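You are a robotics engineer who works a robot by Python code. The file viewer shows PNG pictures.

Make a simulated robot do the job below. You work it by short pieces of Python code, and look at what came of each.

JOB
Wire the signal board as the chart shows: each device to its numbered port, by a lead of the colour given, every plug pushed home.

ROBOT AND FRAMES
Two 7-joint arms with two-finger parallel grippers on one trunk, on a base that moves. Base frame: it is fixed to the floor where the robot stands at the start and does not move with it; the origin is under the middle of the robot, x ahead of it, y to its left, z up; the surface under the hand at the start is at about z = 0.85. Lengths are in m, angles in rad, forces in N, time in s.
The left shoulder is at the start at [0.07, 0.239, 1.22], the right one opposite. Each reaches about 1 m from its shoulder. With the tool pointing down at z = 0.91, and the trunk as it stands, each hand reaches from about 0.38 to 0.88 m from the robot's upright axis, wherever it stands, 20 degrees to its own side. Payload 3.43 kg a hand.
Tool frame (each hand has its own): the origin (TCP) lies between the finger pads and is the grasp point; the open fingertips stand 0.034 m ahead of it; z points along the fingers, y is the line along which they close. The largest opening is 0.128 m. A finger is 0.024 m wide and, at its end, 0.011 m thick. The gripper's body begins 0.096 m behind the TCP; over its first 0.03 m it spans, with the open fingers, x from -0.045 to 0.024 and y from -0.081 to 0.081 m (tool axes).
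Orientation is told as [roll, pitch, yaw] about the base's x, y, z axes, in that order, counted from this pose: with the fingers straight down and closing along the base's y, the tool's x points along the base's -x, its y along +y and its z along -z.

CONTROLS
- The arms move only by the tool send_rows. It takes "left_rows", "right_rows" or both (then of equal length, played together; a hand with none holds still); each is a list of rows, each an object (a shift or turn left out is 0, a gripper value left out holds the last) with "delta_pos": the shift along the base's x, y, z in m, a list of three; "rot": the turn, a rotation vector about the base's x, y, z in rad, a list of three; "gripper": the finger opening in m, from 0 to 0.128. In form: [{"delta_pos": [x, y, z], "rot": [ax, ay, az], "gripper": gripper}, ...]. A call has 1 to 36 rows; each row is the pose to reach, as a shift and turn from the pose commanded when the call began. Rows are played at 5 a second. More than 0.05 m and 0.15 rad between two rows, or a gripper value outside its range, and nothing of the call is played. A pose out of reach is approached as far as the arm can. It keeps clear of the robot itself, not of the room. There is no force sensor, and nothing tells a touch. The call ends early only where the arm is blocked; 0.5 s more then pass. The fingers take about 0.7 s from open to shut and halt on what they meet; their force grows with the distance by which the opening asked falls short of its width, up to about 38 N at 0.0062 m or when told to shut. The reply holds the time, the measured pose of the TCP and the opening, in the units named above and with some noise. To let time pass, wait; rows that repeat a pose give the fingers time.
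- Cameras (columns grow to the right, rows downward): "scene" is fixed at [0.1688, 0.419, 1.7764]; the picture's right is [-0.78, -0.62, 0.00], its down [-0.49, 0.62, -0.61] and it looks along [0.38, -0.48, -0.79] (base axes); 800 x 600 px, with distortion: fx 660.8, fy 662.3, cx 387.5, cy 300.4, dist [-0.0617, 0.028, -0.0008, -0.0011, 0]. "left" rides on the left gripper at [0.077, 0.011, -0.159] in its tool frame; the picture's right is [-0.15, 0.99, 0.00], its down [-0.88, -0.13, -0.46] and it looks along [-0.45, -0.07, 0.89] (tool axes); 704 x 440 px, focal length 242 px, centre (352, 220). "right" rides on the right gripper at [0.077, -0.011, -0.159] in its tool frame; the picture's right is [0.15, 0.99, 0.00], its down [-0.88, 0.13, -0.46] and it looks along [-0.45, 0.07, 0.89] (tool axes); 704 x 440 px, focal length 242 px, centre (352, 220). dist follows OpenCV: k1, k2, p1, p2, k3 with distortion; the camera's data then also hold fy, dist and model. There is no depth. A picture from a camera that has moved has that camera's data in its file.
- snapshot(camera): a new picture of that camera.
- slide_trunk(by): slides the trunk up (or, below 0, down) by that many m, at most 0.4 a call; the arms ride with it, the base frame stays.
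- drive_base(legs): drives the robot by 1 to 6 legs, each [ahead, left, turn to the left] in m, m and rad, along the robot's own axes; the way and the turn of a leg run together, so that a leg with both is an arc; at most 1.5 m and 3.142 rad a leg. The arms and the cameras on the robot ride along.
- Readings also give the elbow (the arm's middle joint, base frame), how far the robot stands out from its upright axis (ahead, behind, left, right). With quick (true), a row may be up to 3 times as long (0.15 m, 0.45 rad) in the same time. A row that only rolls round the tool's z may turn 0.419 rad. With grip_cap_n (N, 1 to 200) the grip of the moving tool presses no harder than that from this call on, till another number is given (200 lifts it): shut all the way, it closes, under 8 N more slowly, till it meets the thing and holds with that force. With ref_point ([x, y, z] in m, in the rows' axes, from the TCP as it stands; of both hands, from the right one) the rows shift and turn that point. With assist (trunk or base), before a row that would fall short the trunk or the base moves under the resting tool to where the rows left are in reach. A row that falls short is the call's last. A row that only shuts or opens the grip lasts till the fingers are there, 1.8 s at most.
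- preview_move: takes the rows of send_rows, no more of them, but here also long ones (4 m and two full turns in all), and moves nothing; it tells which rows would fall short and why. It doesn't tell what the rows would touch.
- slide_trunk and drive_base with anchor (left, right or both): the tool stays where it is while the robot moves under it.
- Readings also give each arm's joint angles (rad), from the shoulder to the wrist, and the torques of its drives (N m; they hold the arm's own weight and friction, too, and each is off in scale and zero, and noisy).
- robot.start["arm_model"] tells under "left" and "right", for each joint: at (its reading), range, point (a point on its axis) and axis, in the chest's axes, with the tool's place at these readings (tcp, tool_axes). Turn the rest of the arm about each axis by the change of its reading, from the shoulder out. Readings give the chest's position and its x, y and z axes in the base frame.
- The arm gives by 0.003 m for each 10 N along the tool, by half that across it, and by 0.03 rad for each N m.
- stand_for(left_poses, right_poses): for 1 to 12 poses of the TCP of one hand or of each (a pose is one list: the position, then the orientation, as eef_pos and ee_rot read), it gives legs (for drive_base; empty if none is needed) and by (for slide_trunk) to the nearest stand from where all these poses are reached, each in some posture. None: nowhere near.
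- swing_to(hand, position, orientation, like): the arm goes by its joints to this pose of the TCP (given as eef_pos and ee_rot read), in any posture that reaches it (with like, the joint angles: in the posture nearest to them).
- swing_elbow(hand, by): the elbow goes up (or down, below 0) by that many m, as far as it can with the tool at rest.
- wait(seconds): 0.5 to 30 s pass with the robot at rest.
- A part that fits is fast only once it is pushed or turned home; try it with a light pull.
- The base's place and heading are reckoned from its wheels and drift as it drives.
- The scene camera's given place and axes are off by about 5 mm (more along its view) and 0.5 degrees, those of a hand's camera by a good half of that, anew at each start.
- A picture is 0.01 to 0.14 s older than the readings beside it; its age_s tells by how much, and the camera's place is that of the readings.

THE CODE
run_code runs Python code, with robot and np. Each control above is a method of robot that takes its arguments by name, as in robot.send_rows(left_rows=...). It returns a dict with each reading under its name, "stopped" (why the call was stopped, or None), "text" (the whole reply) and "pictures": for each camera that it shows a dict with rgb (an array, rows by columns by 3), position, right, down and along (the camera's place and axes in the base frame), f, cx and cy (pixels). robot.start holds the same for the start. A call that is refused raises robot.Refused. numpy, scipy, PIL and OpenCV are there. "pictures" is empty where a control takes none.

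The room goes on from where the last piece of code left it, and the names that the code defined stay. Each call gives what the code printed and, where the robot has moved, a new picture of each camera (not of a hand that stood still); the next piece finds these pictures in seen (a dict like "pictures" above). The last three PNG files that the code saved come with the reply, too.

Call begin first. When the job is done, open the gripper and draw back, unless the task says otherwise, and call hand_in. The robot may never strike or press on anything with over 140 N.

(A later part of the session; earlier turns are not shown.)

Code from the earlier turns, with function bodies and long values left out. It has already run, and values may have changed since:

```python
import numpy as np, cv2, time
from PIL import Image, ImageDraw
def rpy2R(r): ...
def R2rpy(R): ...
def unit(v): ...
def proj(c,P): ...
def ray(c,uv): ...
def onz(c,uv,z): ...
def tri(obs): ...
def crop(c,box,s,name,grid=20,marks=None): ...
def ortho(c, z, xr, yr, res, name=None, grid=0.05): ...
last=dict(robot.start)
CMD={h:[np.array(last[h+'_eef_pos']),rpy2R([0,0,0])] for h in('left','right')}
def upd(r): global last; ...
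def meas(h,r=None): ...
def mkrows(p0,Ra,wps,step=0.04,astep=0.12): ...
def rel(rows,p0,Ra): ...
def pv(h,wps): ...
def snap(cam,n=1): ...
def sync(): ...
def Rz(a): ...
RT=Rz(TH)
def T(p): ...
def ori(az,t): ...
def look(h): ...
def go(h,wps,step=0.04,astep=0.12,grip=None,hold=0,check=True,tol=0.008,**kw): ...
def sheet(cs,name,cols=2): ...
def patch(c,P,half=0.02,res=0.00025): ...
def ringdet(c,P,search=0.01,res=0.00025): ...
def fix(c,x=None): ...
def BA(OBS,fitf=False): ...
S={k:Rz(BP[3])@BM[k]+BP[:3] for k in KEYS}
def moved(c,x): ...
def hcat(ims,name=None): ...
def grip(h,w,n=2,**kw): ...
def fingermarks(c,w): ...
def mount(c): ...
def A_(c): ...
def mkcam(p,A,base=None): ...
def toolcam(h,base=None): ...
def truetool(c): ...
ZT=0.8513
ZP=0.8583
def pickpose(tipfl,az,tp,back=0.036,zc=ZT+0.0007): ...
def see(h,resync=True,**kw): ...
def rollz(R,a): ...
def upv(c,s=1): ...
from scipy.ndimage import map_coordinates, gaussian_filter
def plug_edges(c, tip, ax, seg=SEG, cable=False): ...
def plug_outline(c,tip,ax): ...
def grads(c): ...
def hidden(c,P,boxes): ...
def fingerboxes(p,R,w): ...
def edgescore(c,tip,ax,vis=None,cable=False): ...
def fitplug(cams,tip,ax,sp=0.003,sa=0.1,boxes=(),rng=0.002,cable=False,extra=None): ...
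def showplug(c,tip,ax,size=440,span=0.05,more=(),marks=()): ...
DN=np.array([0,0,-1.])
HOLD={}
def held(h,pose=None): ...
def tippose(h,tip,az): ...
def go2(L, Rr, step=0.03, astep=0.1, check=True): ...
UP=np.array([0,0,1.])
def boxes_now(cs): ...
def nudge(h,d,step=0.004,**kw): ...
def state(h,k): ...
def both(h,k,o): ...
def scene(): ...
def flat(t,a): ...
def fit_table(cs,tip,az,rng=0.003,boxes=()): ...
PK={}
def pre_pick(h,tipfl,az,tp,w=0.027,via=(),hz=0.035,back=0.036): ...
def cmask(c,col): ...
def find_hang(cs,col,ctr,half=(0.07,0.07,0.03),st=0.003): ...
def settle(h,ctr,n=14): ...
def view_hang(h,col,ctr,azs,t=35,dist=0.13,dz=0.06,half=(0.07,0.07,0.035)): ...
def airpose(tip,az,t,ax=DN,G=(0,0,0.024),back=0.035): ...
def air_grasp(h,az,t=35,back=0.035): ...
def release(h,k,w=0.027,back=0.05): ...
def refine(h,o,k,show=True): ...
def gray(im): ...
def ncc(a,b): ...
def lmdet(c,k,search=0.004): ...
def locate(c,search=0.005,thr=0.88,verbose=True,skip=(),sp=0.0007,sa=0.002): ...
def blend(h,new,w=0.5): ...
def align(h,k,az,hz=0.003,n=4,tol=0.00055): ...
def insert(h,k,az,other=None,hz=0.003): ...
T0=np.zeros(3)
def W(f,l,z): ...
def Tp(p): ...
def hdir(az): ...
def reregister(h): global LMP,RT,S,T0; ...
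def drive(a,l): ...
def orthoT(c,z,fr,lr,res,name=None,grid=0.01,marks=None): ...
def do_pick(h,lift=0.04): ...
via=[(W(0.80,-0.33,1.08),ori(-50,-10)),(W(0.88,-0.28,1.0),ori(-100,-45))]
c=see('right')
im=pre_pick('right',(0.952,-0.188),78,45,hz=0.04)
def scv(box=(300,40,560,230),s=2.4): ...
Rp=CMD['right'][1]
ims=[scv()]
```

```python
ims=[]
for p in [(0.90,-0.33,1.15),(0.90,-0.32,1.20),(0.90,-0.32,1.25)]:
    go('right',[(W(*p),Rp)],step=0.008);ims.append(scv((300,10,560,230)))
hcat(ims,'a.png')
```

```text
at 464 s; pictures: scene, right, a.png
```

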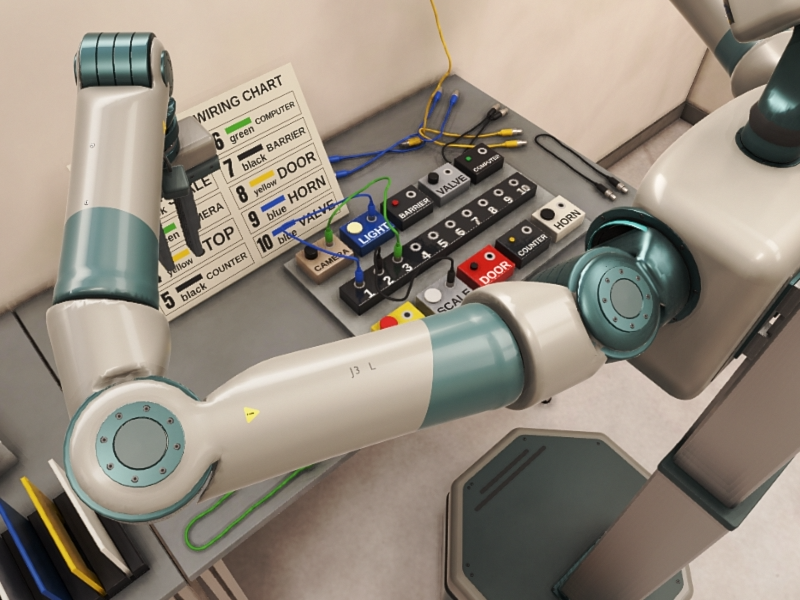

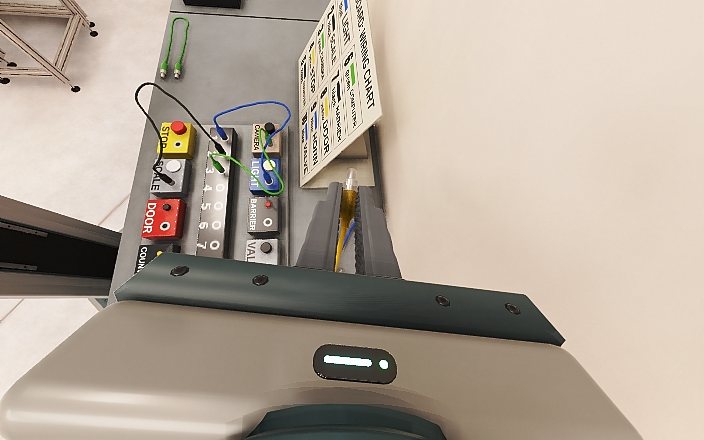

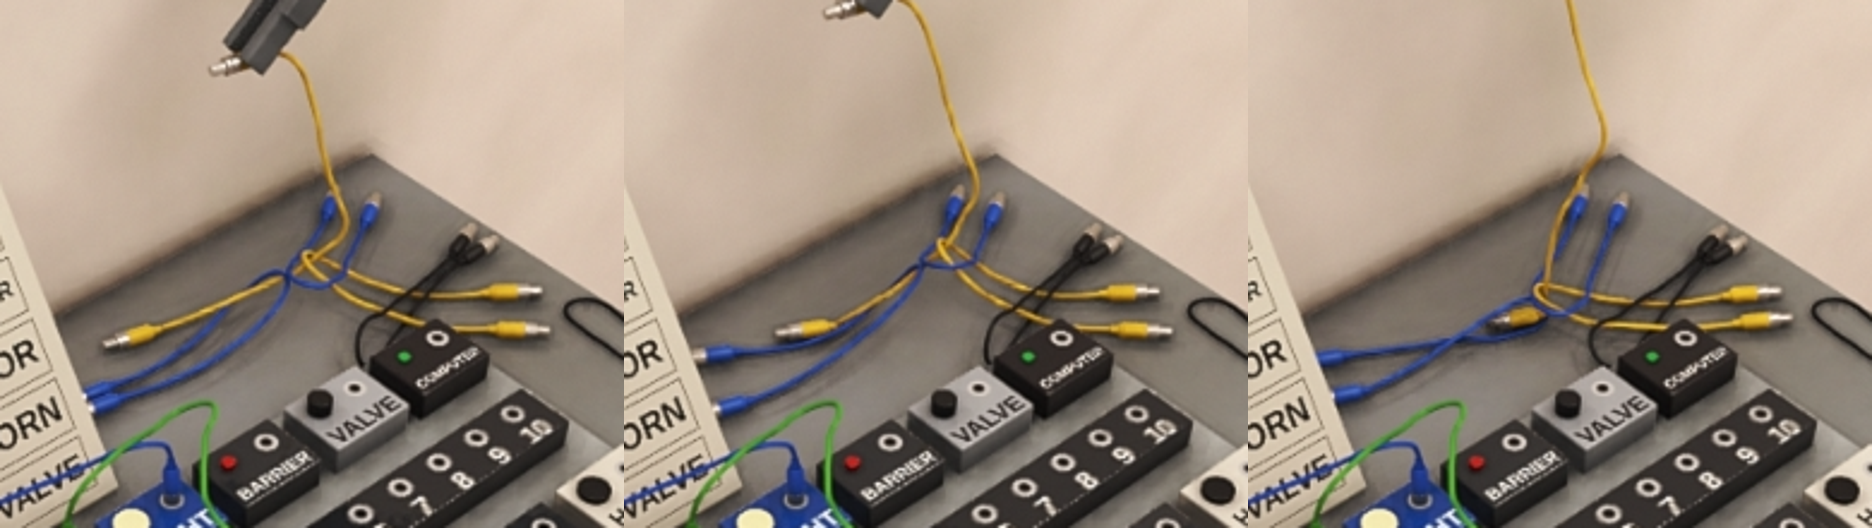

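```python
ims=[]
for p in [(0.90,-0.33,1.29),(0.89,-0.34,1.33),(0.88,-0.34,1.38)]:
    go('right',[(W(*p),Rp)],step=0.006);ims.append(scv((300,10,560,230)))
hcat(ims,'a.png');print(last['right_joint angles'])
```

```text
[1.805, 0.56, -1.115, 1.176, 2.033, -1.546, 2.55]
at 475 s; pictures: scene, right, a.png
```

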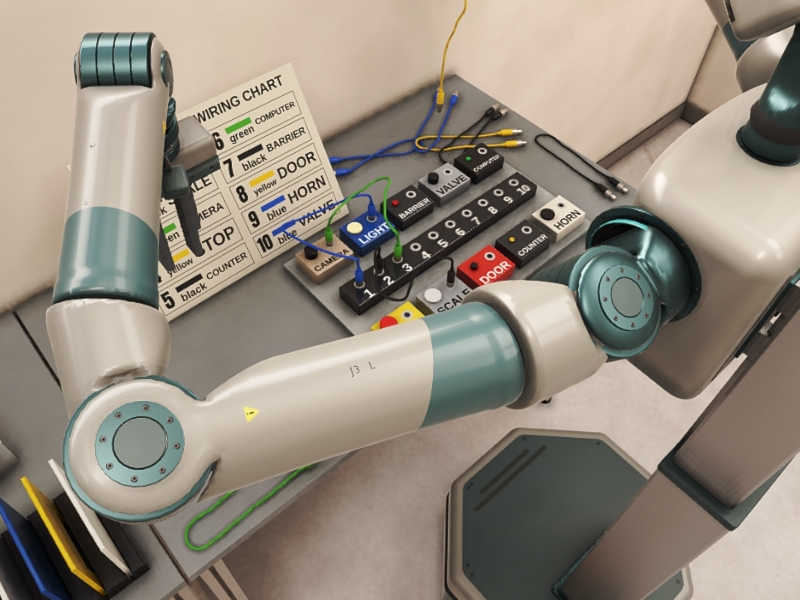

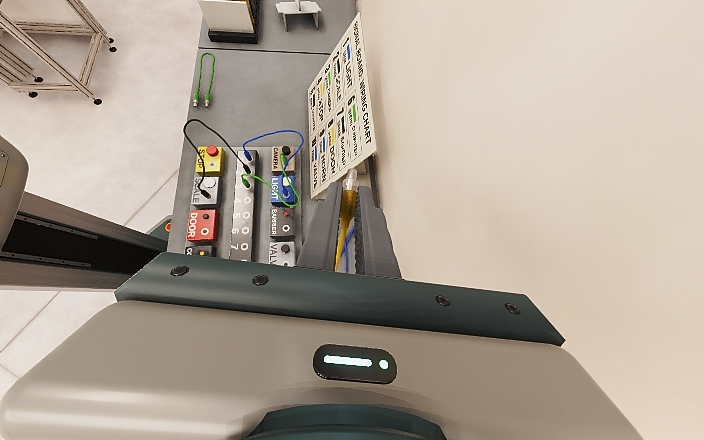

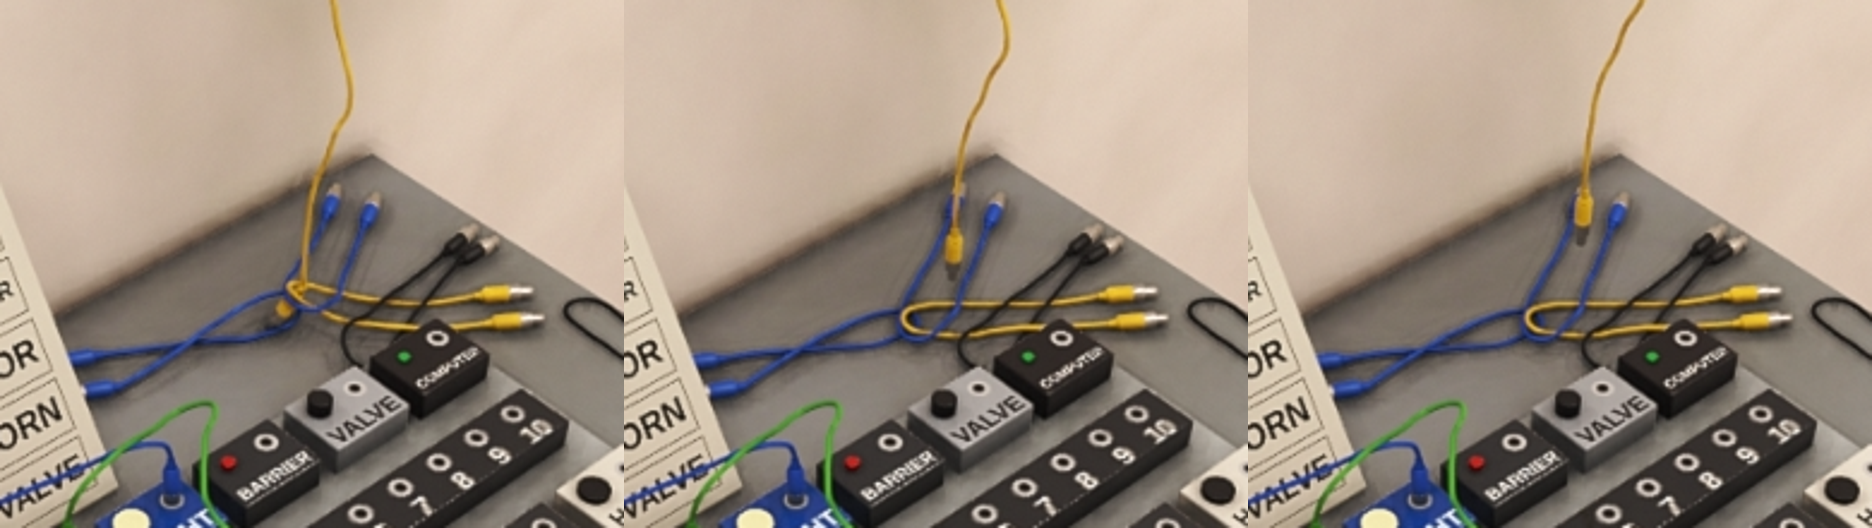

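```python
go('right',[(W(0.82,-0.35,1.42),Rp)],step=0.012)
for k in(1,2,3): go('right',[(W(0.82,-0.35,1.42),Rp@Rz(-np.pi*k/3))],astep=0.1)
print(last['right_joint angles'],Tp(last['right_elbow']))
drive(-0.17,0.06)
go('left',[(W(0.56,0.1,1.2),ori(0,10)),(W(0.58,-0.12,1.16),ori(0,20))])
reregister('left')
go('right',[(W(0.66,-0.32,1.43),ori(75,45))],step=0.01)
ims=view_hang('left','yellow',W(0.67,-0.27,1.04),(-50,-10),half=(0.08,0.08,0.04))
hcat(ims,'a.png')
```

```text
[1.693, 0.518, -0.712, 1.328, 1.854, -1.791, -0.365] [ 0.6157 -0.6355  1.3274]
base [-0.0229, -0.1488, -0.183] [ 0.0038 -0.147  -0.    ] chest z 1.2576
reregister 18 marks [ 0.4  0.9 -2.9 -0.9 -0.1 -0.   0.   0.   0.7] res 0.04
settled after 4 4.0
settled after 2 5.8
hang [ 0.7057 -0.2675  1.0463] [-0.0218  0.0077 -0.9997] score 0.99 162.6 rings [28, 25]
at 514 s; pictures: scene, right, left, a.png
```

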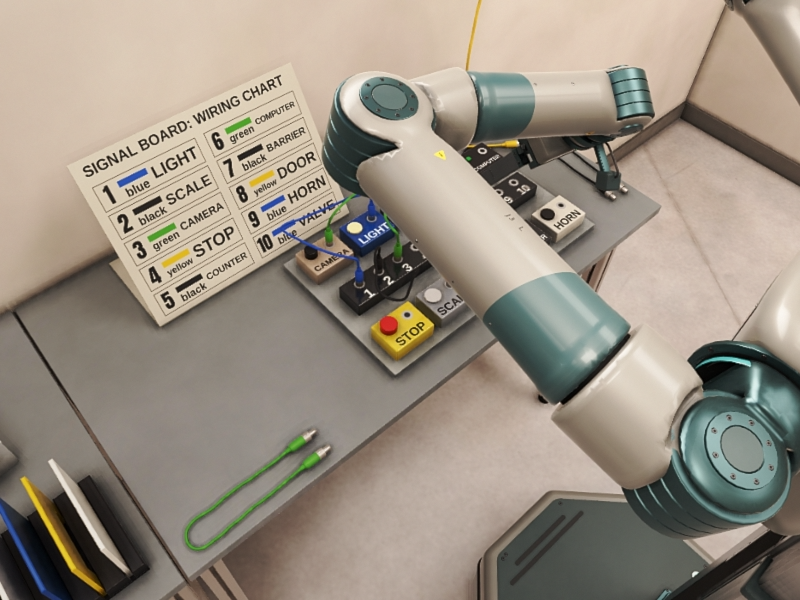

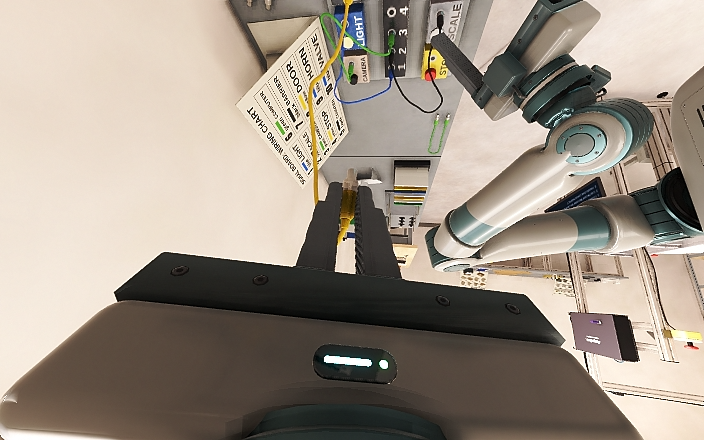

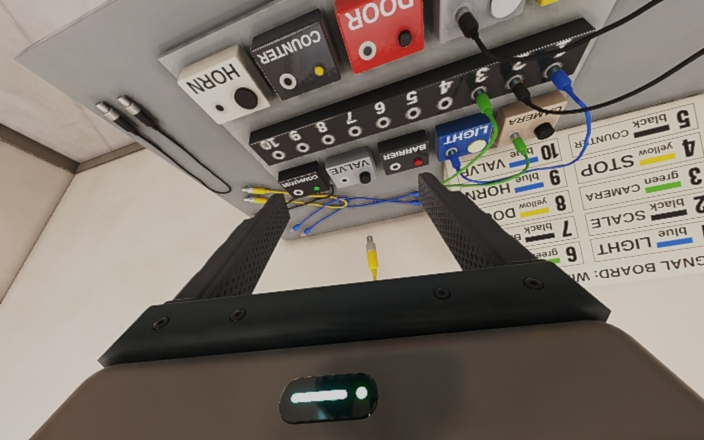

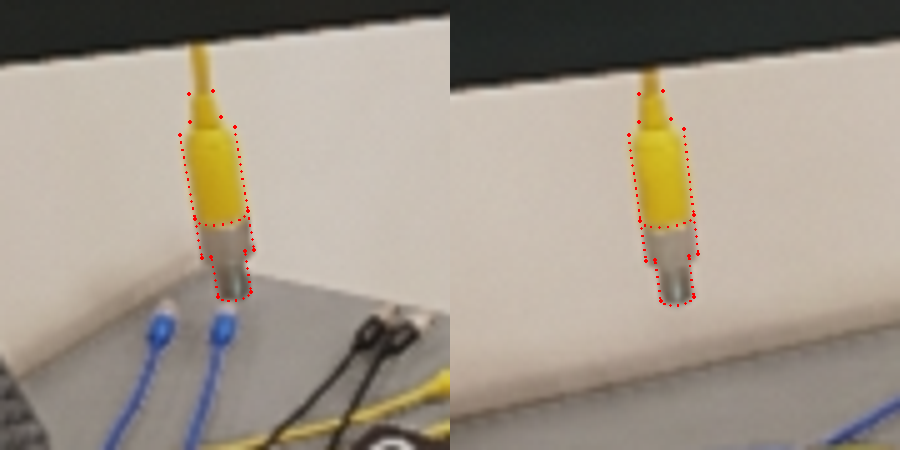

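```python
ims=air_grasp('left',-10,35,back=0.040)
go('right',[(W(0.66,-0.36,1.34),ori(75,45))],step=0.02)
go2(tippose('left',W(0.60,-0.12,1.08),-5),tippose('right',W(0.66,-0.28,1.15),80),step=0.02)
go2(tippose('left',W(0.54,-0.08,1.08),0),tippose('right',S['4']+UP*0.09+hdir(-90)*0.03,80),step=0.02)
go('right',[tippose('right',S['4']+UP*0.02,80)],step=0.012)
new,im2=refine('right','left','4');hcat(ims+im2,'a.png');print(HOLD['right'])
```

```text
plug [ 0.7058 -0.2677  1.0461] [-0.0203  0.0012 -0.9998] single-view shift [ 0.2794 -0.005  -0.262 ] in tool [ 0.022  -0.0009  0.0569] [0.5804 0.0011 0.8143]
width 0.0123
refine [-1.0175  0.7869 -0.7299] [-0.0496 -0.0163 -0.9986] rings 21 16 hold (array([0.0197, 0.0011, 0.0537]), array([0.726 , 0.    , 0.6877]))
(array([0.0196, 0.    , 0.0528]), array([0.708 , 0.    , 0.7062]))
at 533 s; pictures: scene, right, left, a.png
```

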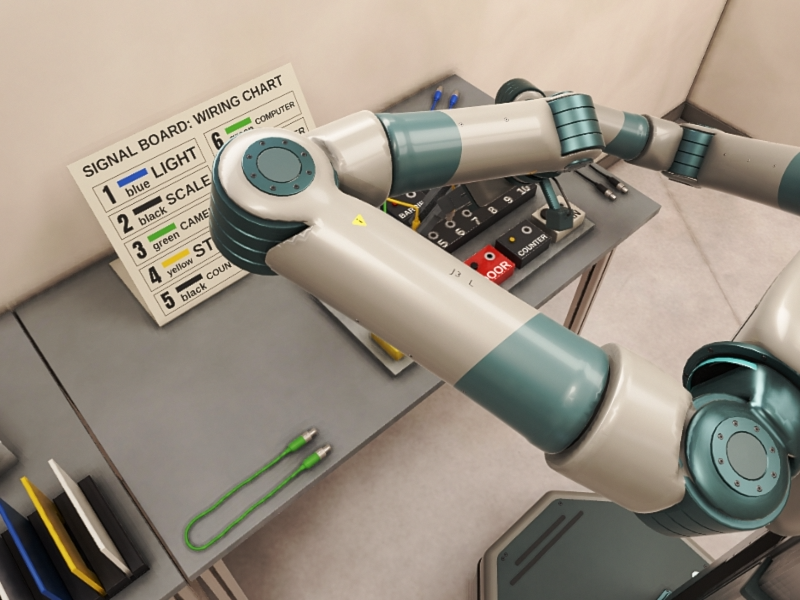

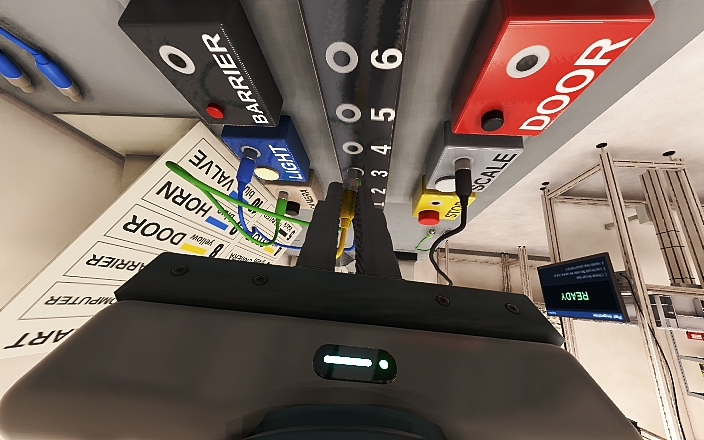

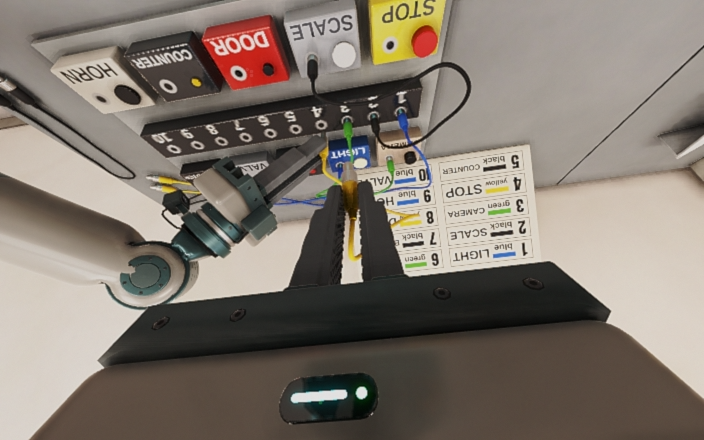

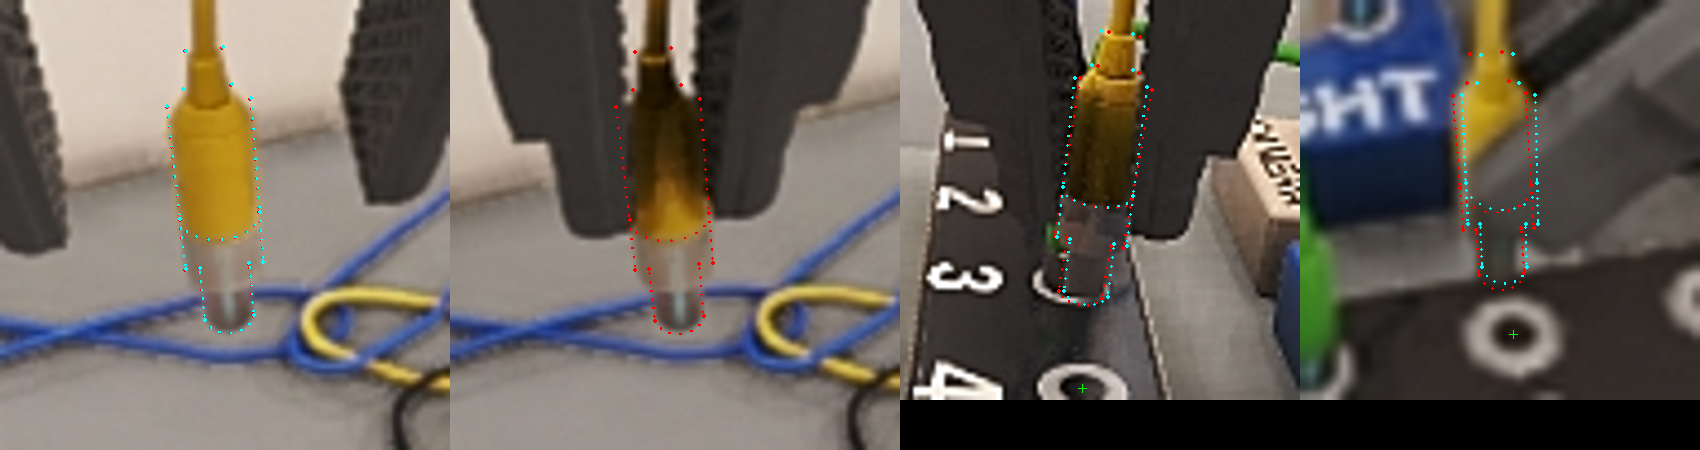

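```python
blend('right',(new[0]*[1,0,1],new[1]),0.7)
ims=insert('right','4',80);hcat(ims,'a.png')
```

```text
align 19 [0.14 0.1  0.65]
19 rings; tip [ 0.21 -0.65 -3.97] cmd [ 0.14  0.1  -5.5 ] read [ 0.1 -1.3 -4.7] w 0.0127
19 rings; tip [  0.23  -0.57 -12.17] cmd [  0.14   0.1  -16.  ] read [  0.   -1.3 -13.3] w 0.0127
20 rings; tip [  0.23  -0.55 -12.18] cmd [  0.14   0.1  -17.8 ] read [  0.1  -1.2 -13.3] w 0.0127
torque [17.97, 2.22, 3.5, 2.39, -0.38, -0.82, -0.06]
at 540 s; pictures: scene, right, a.png
```

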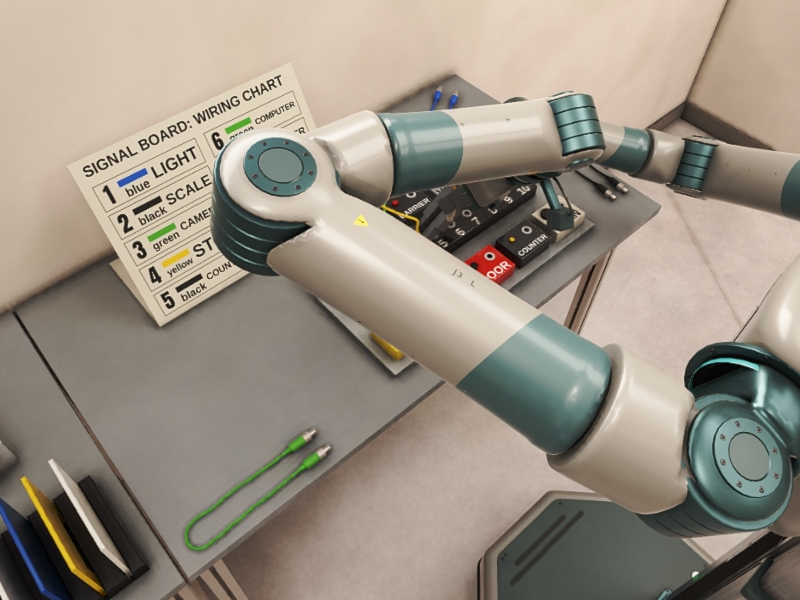

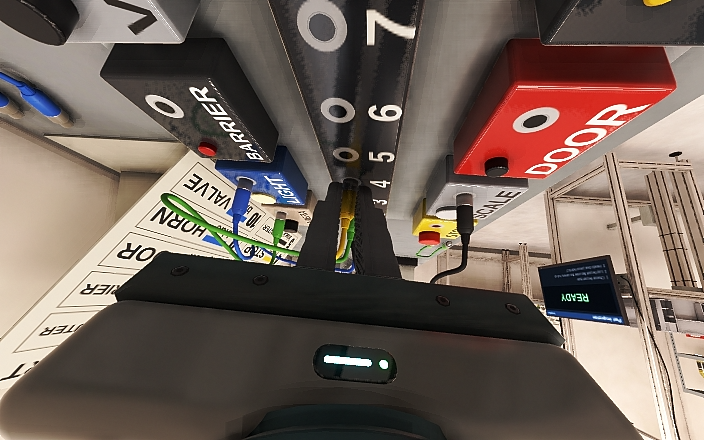

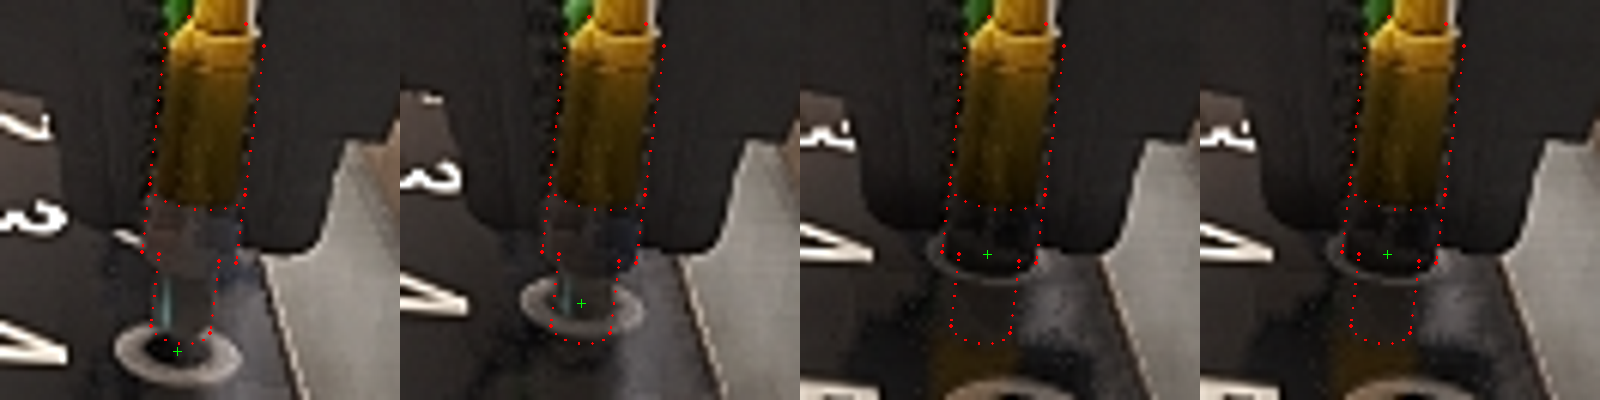

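```python
ims=release('right','4',back=0.05)
go('right',[(W(0.63,-0.27,1.03),ori(80,45)),(W(0.58,-0.32,1.04),ori(88,50))],step=0.02,grip=0.12)
cr=see('right',verbose=False);cl=see('left',verbose=False)
def carve(cs,col,fr,lr,zr,st=0.002,thr=0.5):
    g=np.stack(np.meshgrid(*[np.arange(a,b,st) for a,b in(fr,lr,zr)],indexing='ij'),-1).reshape(-1,3)
    for c in cs:
        m=cv2.dilate(cmask(c,col),np.ones((2,2)));u=proj(c,g@RT.T+T0)
        g=g[map_coordinates(m,u.T[::-1],order=1,cval=0)>thr]
    return g
def polytri(c1,pts1,c2,poly2):
    poly2=np.array(poly2,float);d=np.vstack([np.linspace(a,b,20) for a,b in zip(poly2[:-1],poly2[1:])]);out=[]
    for p in pts1:
        P=c1['position']+np.arange(0.05,0.6,0.001)[:,None]*ray(c1,p);u=proj(c2,P)
        e=np.linalg.norm(u[:,None]-d[None],axis=2).min(1);out.append((np.round(Tp(P[e.argmin()]),3),round(e.min(),1)))
    return out
hcat([crop(cr,(300,150,440,290),5,None,10),crop(cl,(290,20,490,160),5,None,10)],'a.png')
```

```text
4 seated depth [  0.2   -0.03 -12.73]
at 548 s; pictures: scene, right, a.png
```

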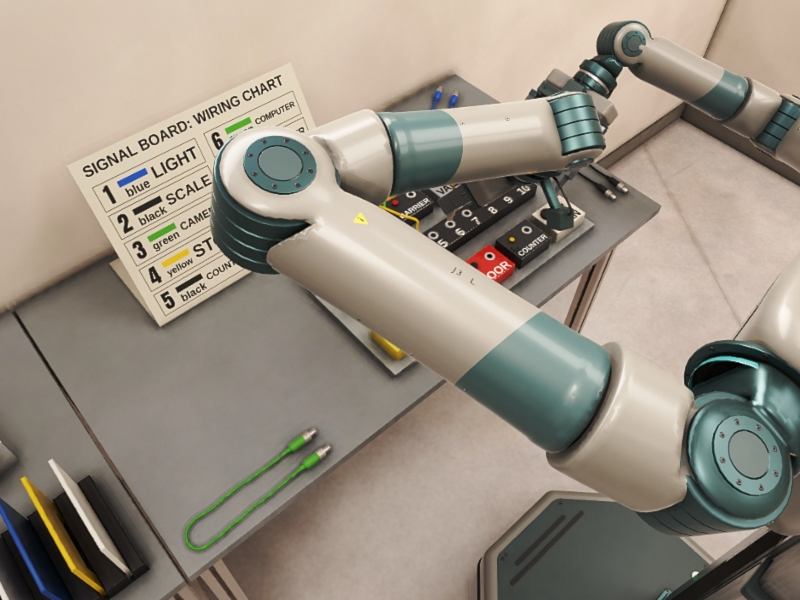

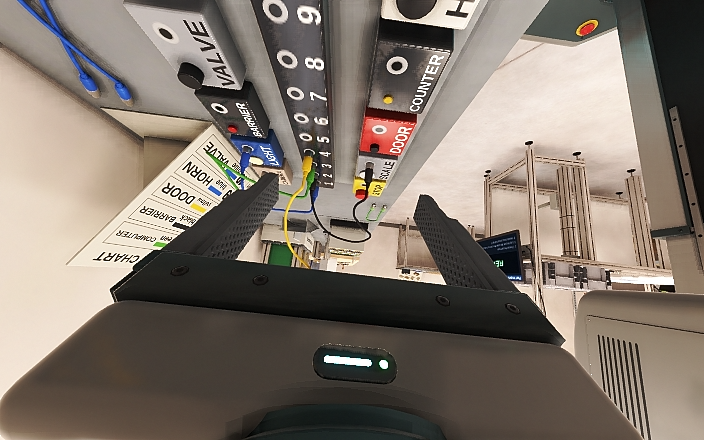

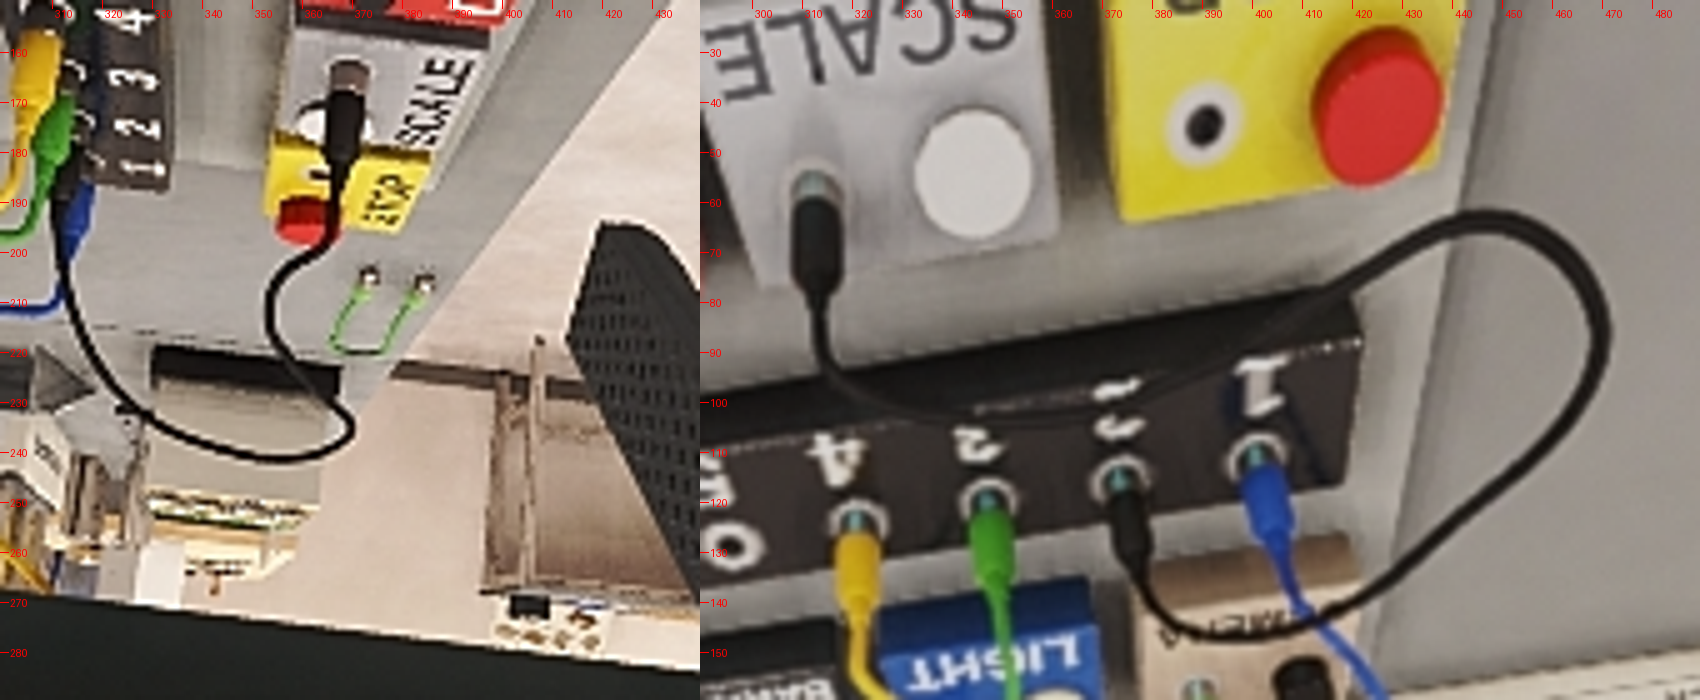

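```python
L1=[(315,95),(335,102),(355,103),(375,99),(395,90),(415,77),(435,65),(450,63),(464,71),(470,85)]
R1=[(365,190),(364,198),(356,204),(353,213),(355,220),(361,226),(369,234),(366,239),(355,241.5),(340,239),(328,232)]
for x in polytri(cl,L1,cr,R1): print(x)
print(Tp(S['STOP']))
for az in (20,35): print(pv('left',[tippose('left',W(0.50,-0.04,0.93),az)]),pv('left',[tippose('left',S['STOP']+DN*0.012,az)]))
```

```text
(array([ 0.555, -0.112,  0.957]), np.float64(0.2))
(array([ 0.564, -0.09 ,  0.963]), np.float64(0.2))
(array([ 0.541, -0.067,  1.001]), np.float64(0.1))
(array([ 0.534, -0.047,  1.009]), np.float64(0.1))
(array([ 0.545, -0.023,  0.986]), np.float64(0.1))
(array([ 0.528, -0.005,  0.995]), np.float64(0.1))
(array([0.561, 0.035, 0.931]), np.float64(0.2))
(array([0.524, 0.029, 0.99 ]), np.float64(0.1))
(array([0.528, 0.04 , 0.999]), np.float64(0.1))
(array([0.541, 0.049, 1.003]), np.float64(0.2))
[ 0.5497 -0.0132  0.8925]
every row is in reach every row is in reach
every row is in reach every row is in reach
at 548 s; pictures: scene
```

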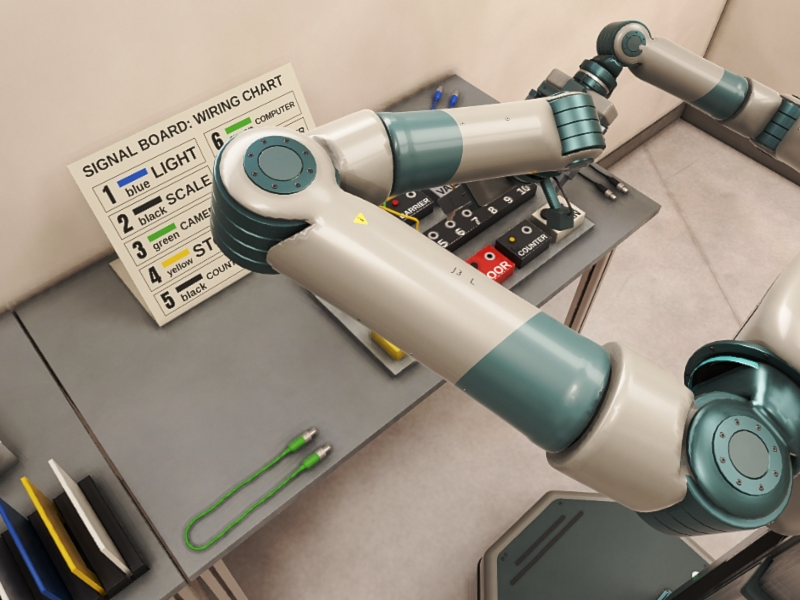

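```python
go('left',[tippose('left',W(0.50,-0.05,1.07),30),tippose('left',W(0.497,-0.04,0.93),33),tippose('left',S['STOP']+UP*0.018,35)],step=0.012,astep=0.06)
new,ims=refine('left','right','STOP');hcat(ims,'a.png');print(HOLD['left'])
```

```text
refine [ 0.659  -0.3134 -0.1489] [ 0.0175 -0.0141 -0.9997] rings 18 25 hold (array([ 0.0218, -0.0006,  0.0573]), array([ 0.58  , -0.    ,  0.8146]))
(array([ 0.022 , -0.    ,  0.0569]), array([0.5804, 0.    , 0.8143]))
at 555 s; pictures: scene, left, a.png
```

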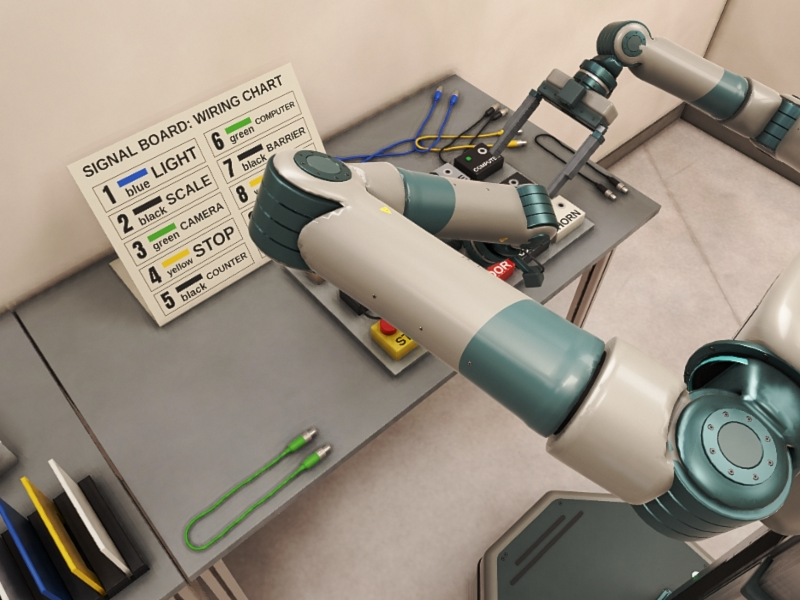

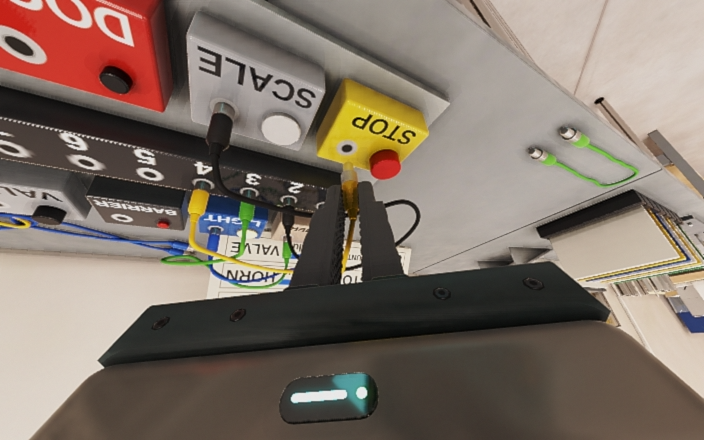

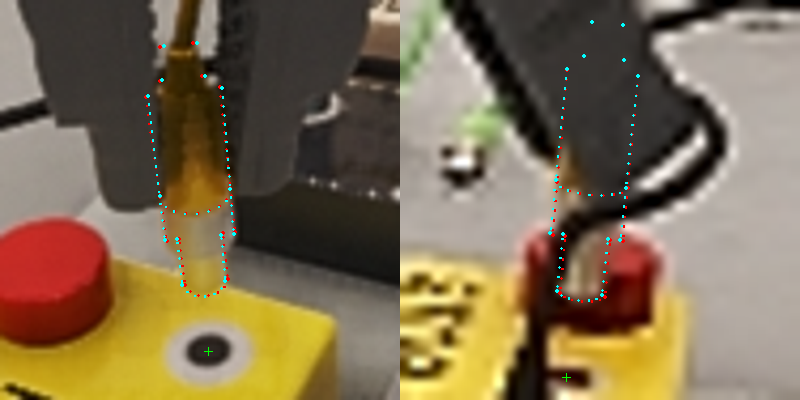

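```python
blend('left',new,0.5)
ims=insert('left','STOP',38)
c=see('right',False,verbose=False);ims.append(showplug(c,S['STOP']+DN*0.012,DN,400,0.05));hcat(ims,'a.png')
```

```text
align 15 [-0.19  0.21  0.  ]
15 rings; tip [ 0.42 -0.02 -4.12] cmd [-0.19  0.21 -5.5 ] read [ 1.1  0.2 -6.2] w 0.0123
16 rings; tip [  0.36   0.04 -11.85] cmd [ -0.19   0.21 -16.  ] read [  0.1  -0.4 -12.3] w 0.0123
16 rings; tip [  0.39   0.04 -11.91] cmd [ -0.19   0.21 -17.8 ] read [  0.1  -0.5 -12.4] w 0.0123
torque [17.46, 0.21, 5.36, 1.52, 0.68, -1.79, -0.01]
at 561 s; pictures: scene, left, a.png
```

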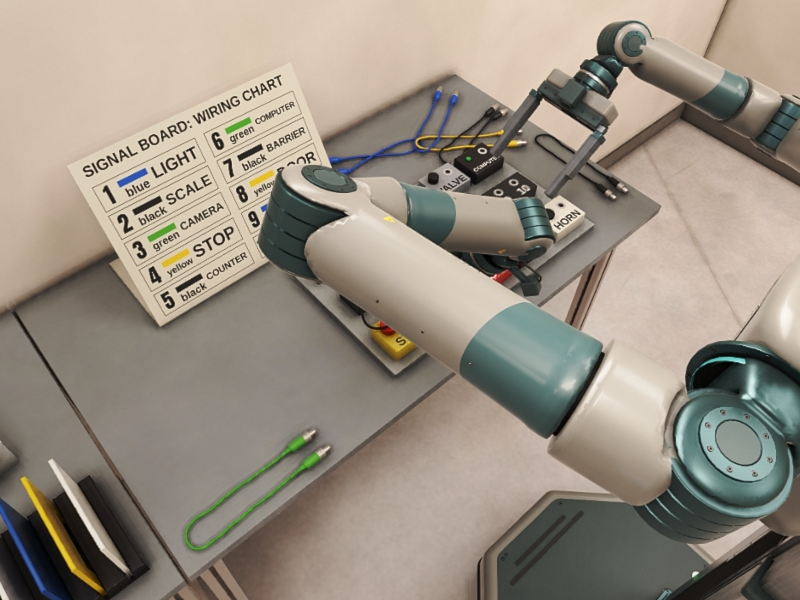

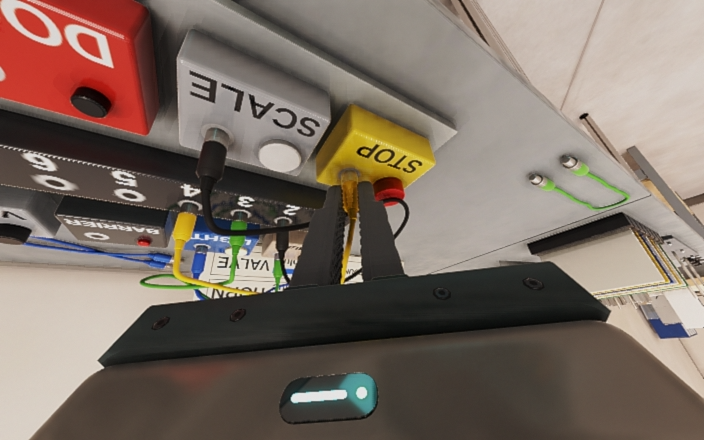

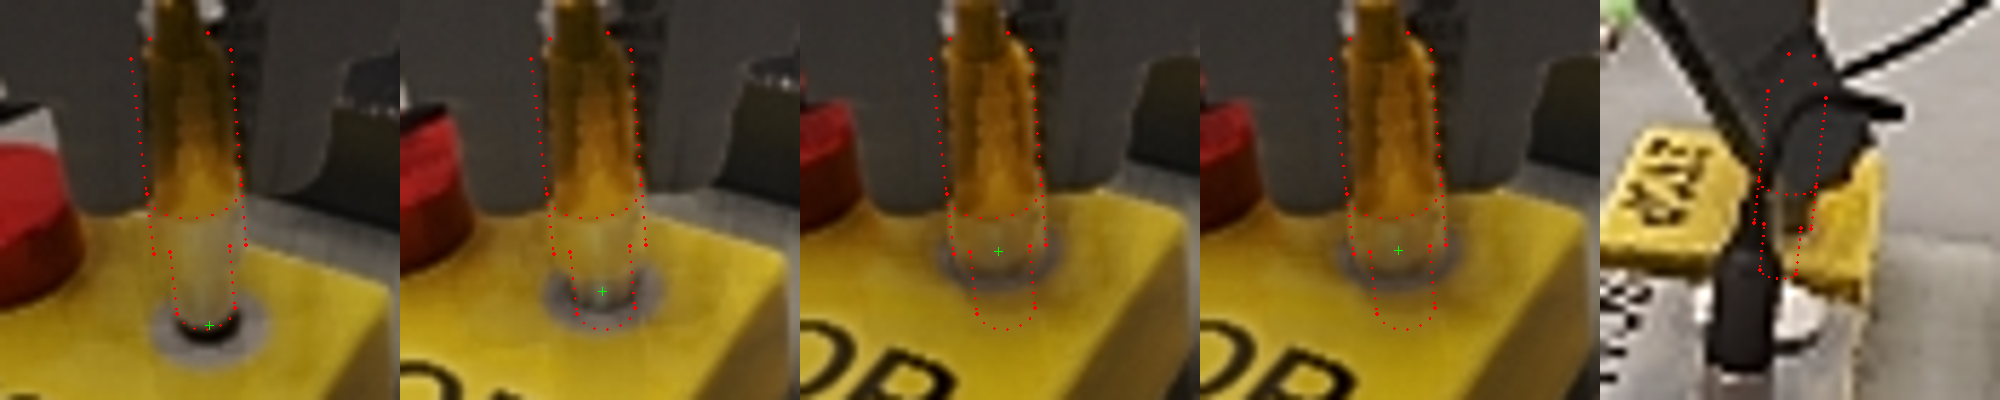

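```python
nudge('left',[0,0,0.0015],tol=0.014)
ims=release('left','STOP',w=0.021,back=0.06)
p,R=CMD['left'];go('left',[(p-R[:,2]*0.05,R),(W(0.47,-0.10,1.12),ori(20,20))],step=0.02)
cl=see('left')
go('left',[(W(0.52,0.0,1.2),ori(0,5)),(W(0.50,0.34,1.2),ori(0,5))])
go('right',[(W(0.60,-0.42,1.10),ori(60,10)),(W(0.60,-0.46,1.05),ori(0,0))])
cr=see('right')
hcat(ims+[upv(cl).crop((150,130,560,400)).resize((607,400))],'a.png')
orthoT(cr,ZP,(0.44,0.80),(-0.64,-0.42),0.0005,'b.png',grid=0.02)
```

```text
STOP seated depth [  0.09  -0.13 -11.59]
left 18 marks dx [ 0.2  0.5  1.7 -0.   0.5 -0. ] res med 0.50 max 1.09
right 22 marks dx [-1.5 -1.7 -0.2  0.3  0.7 -0.1] res med 0.55 max 1.01
at 578 s; pictures: scene, right, left, a.png, b.png
```

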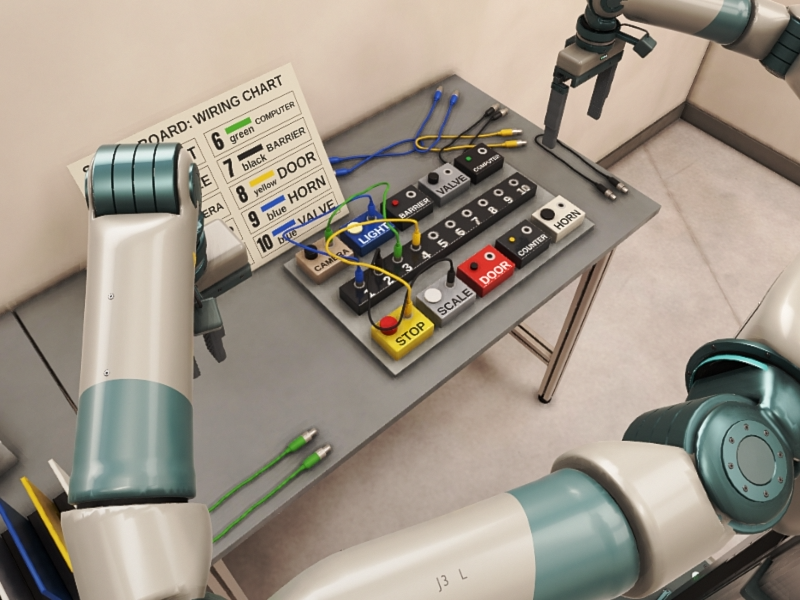

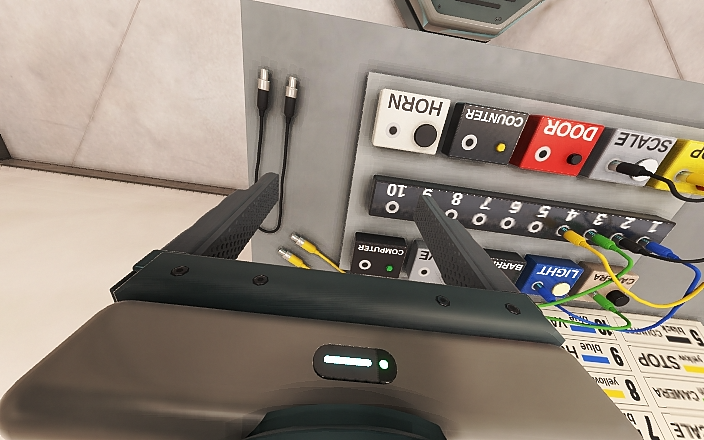

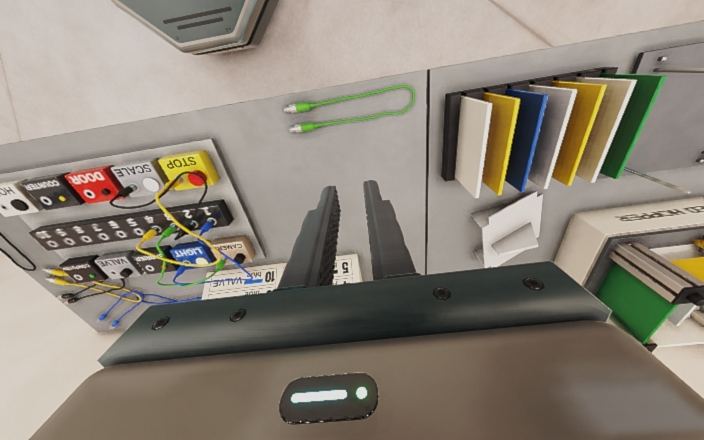

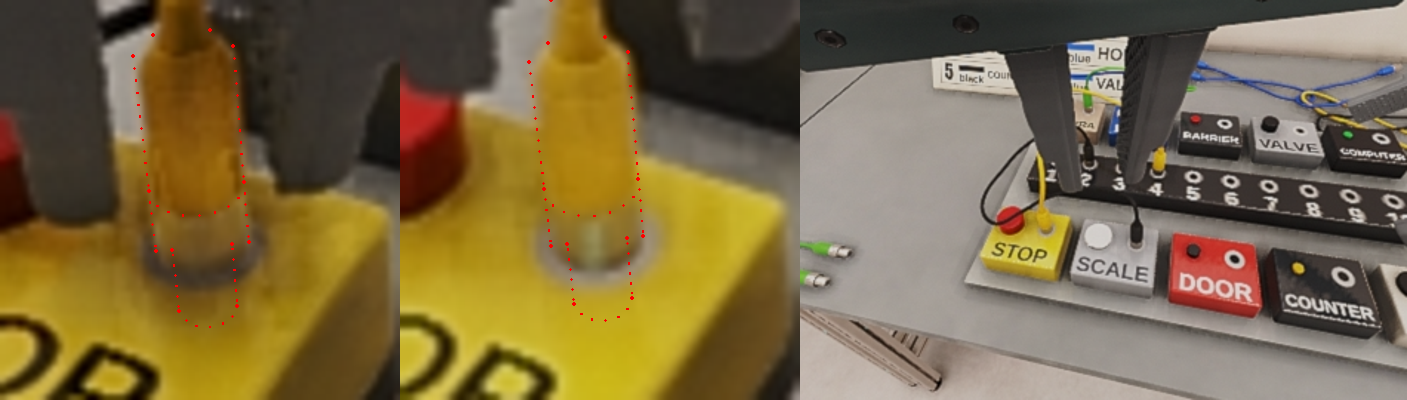

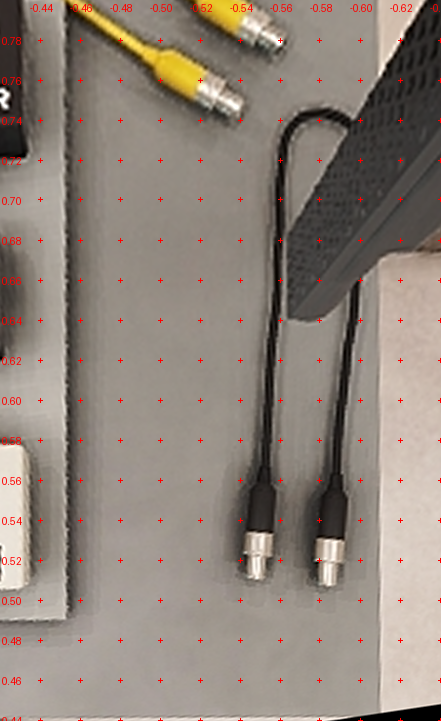

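```python
for tp in(45,40,30,15):
    pp,Rp=pickpose((0.509,-0.583),177,tp)
    print(tp,pv('right',[(pp+UP*0.1,Rp),(pp,Rp)]))
print(last['right_joint angles'])
```

```text
45 every row is in reach
40 every row is in reach
30 every row is in reach
15 every row is in reach
[1.372, 0.873, -1.211, 1.791, 1.491, -1.806, 0.887]
at 578 s; pictures: scene
```

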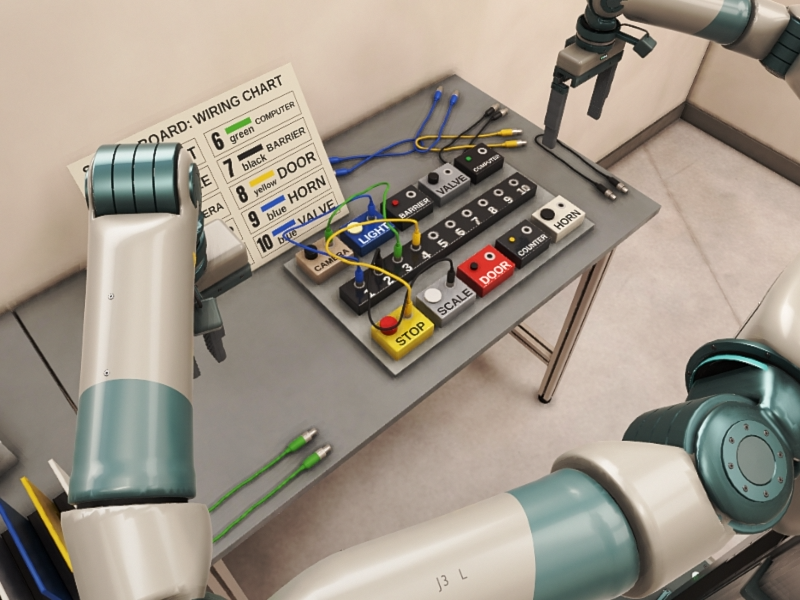

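```python
go('right',[(W(0.57,-0.58,1.02),ori(-3,-25))],step=0.025,astep=0.08);print(last['right_joint angles'],Tp(last['right_elbow']))
im=pre_pick('right',(0.509,-0.583),177,45,hz=0.05);im.save('a.png')
```

```text
[1.4, 0.935, -1.363, 1.422, 1.693, -1.984, 0.585] [ 0.3491 -0.7138  1.223 ]
plug [ 0.5091 -0.5842  0.8583] 175.330245576295 100.31810238564259 rings 9 q [1.433, 0.744, -1.794, 1.018, 1.908, -1.986, 0.344] elbow [ 0.4065 -0.6524  1.2068]
at 581 s; pictures: scene, right, a.png
```

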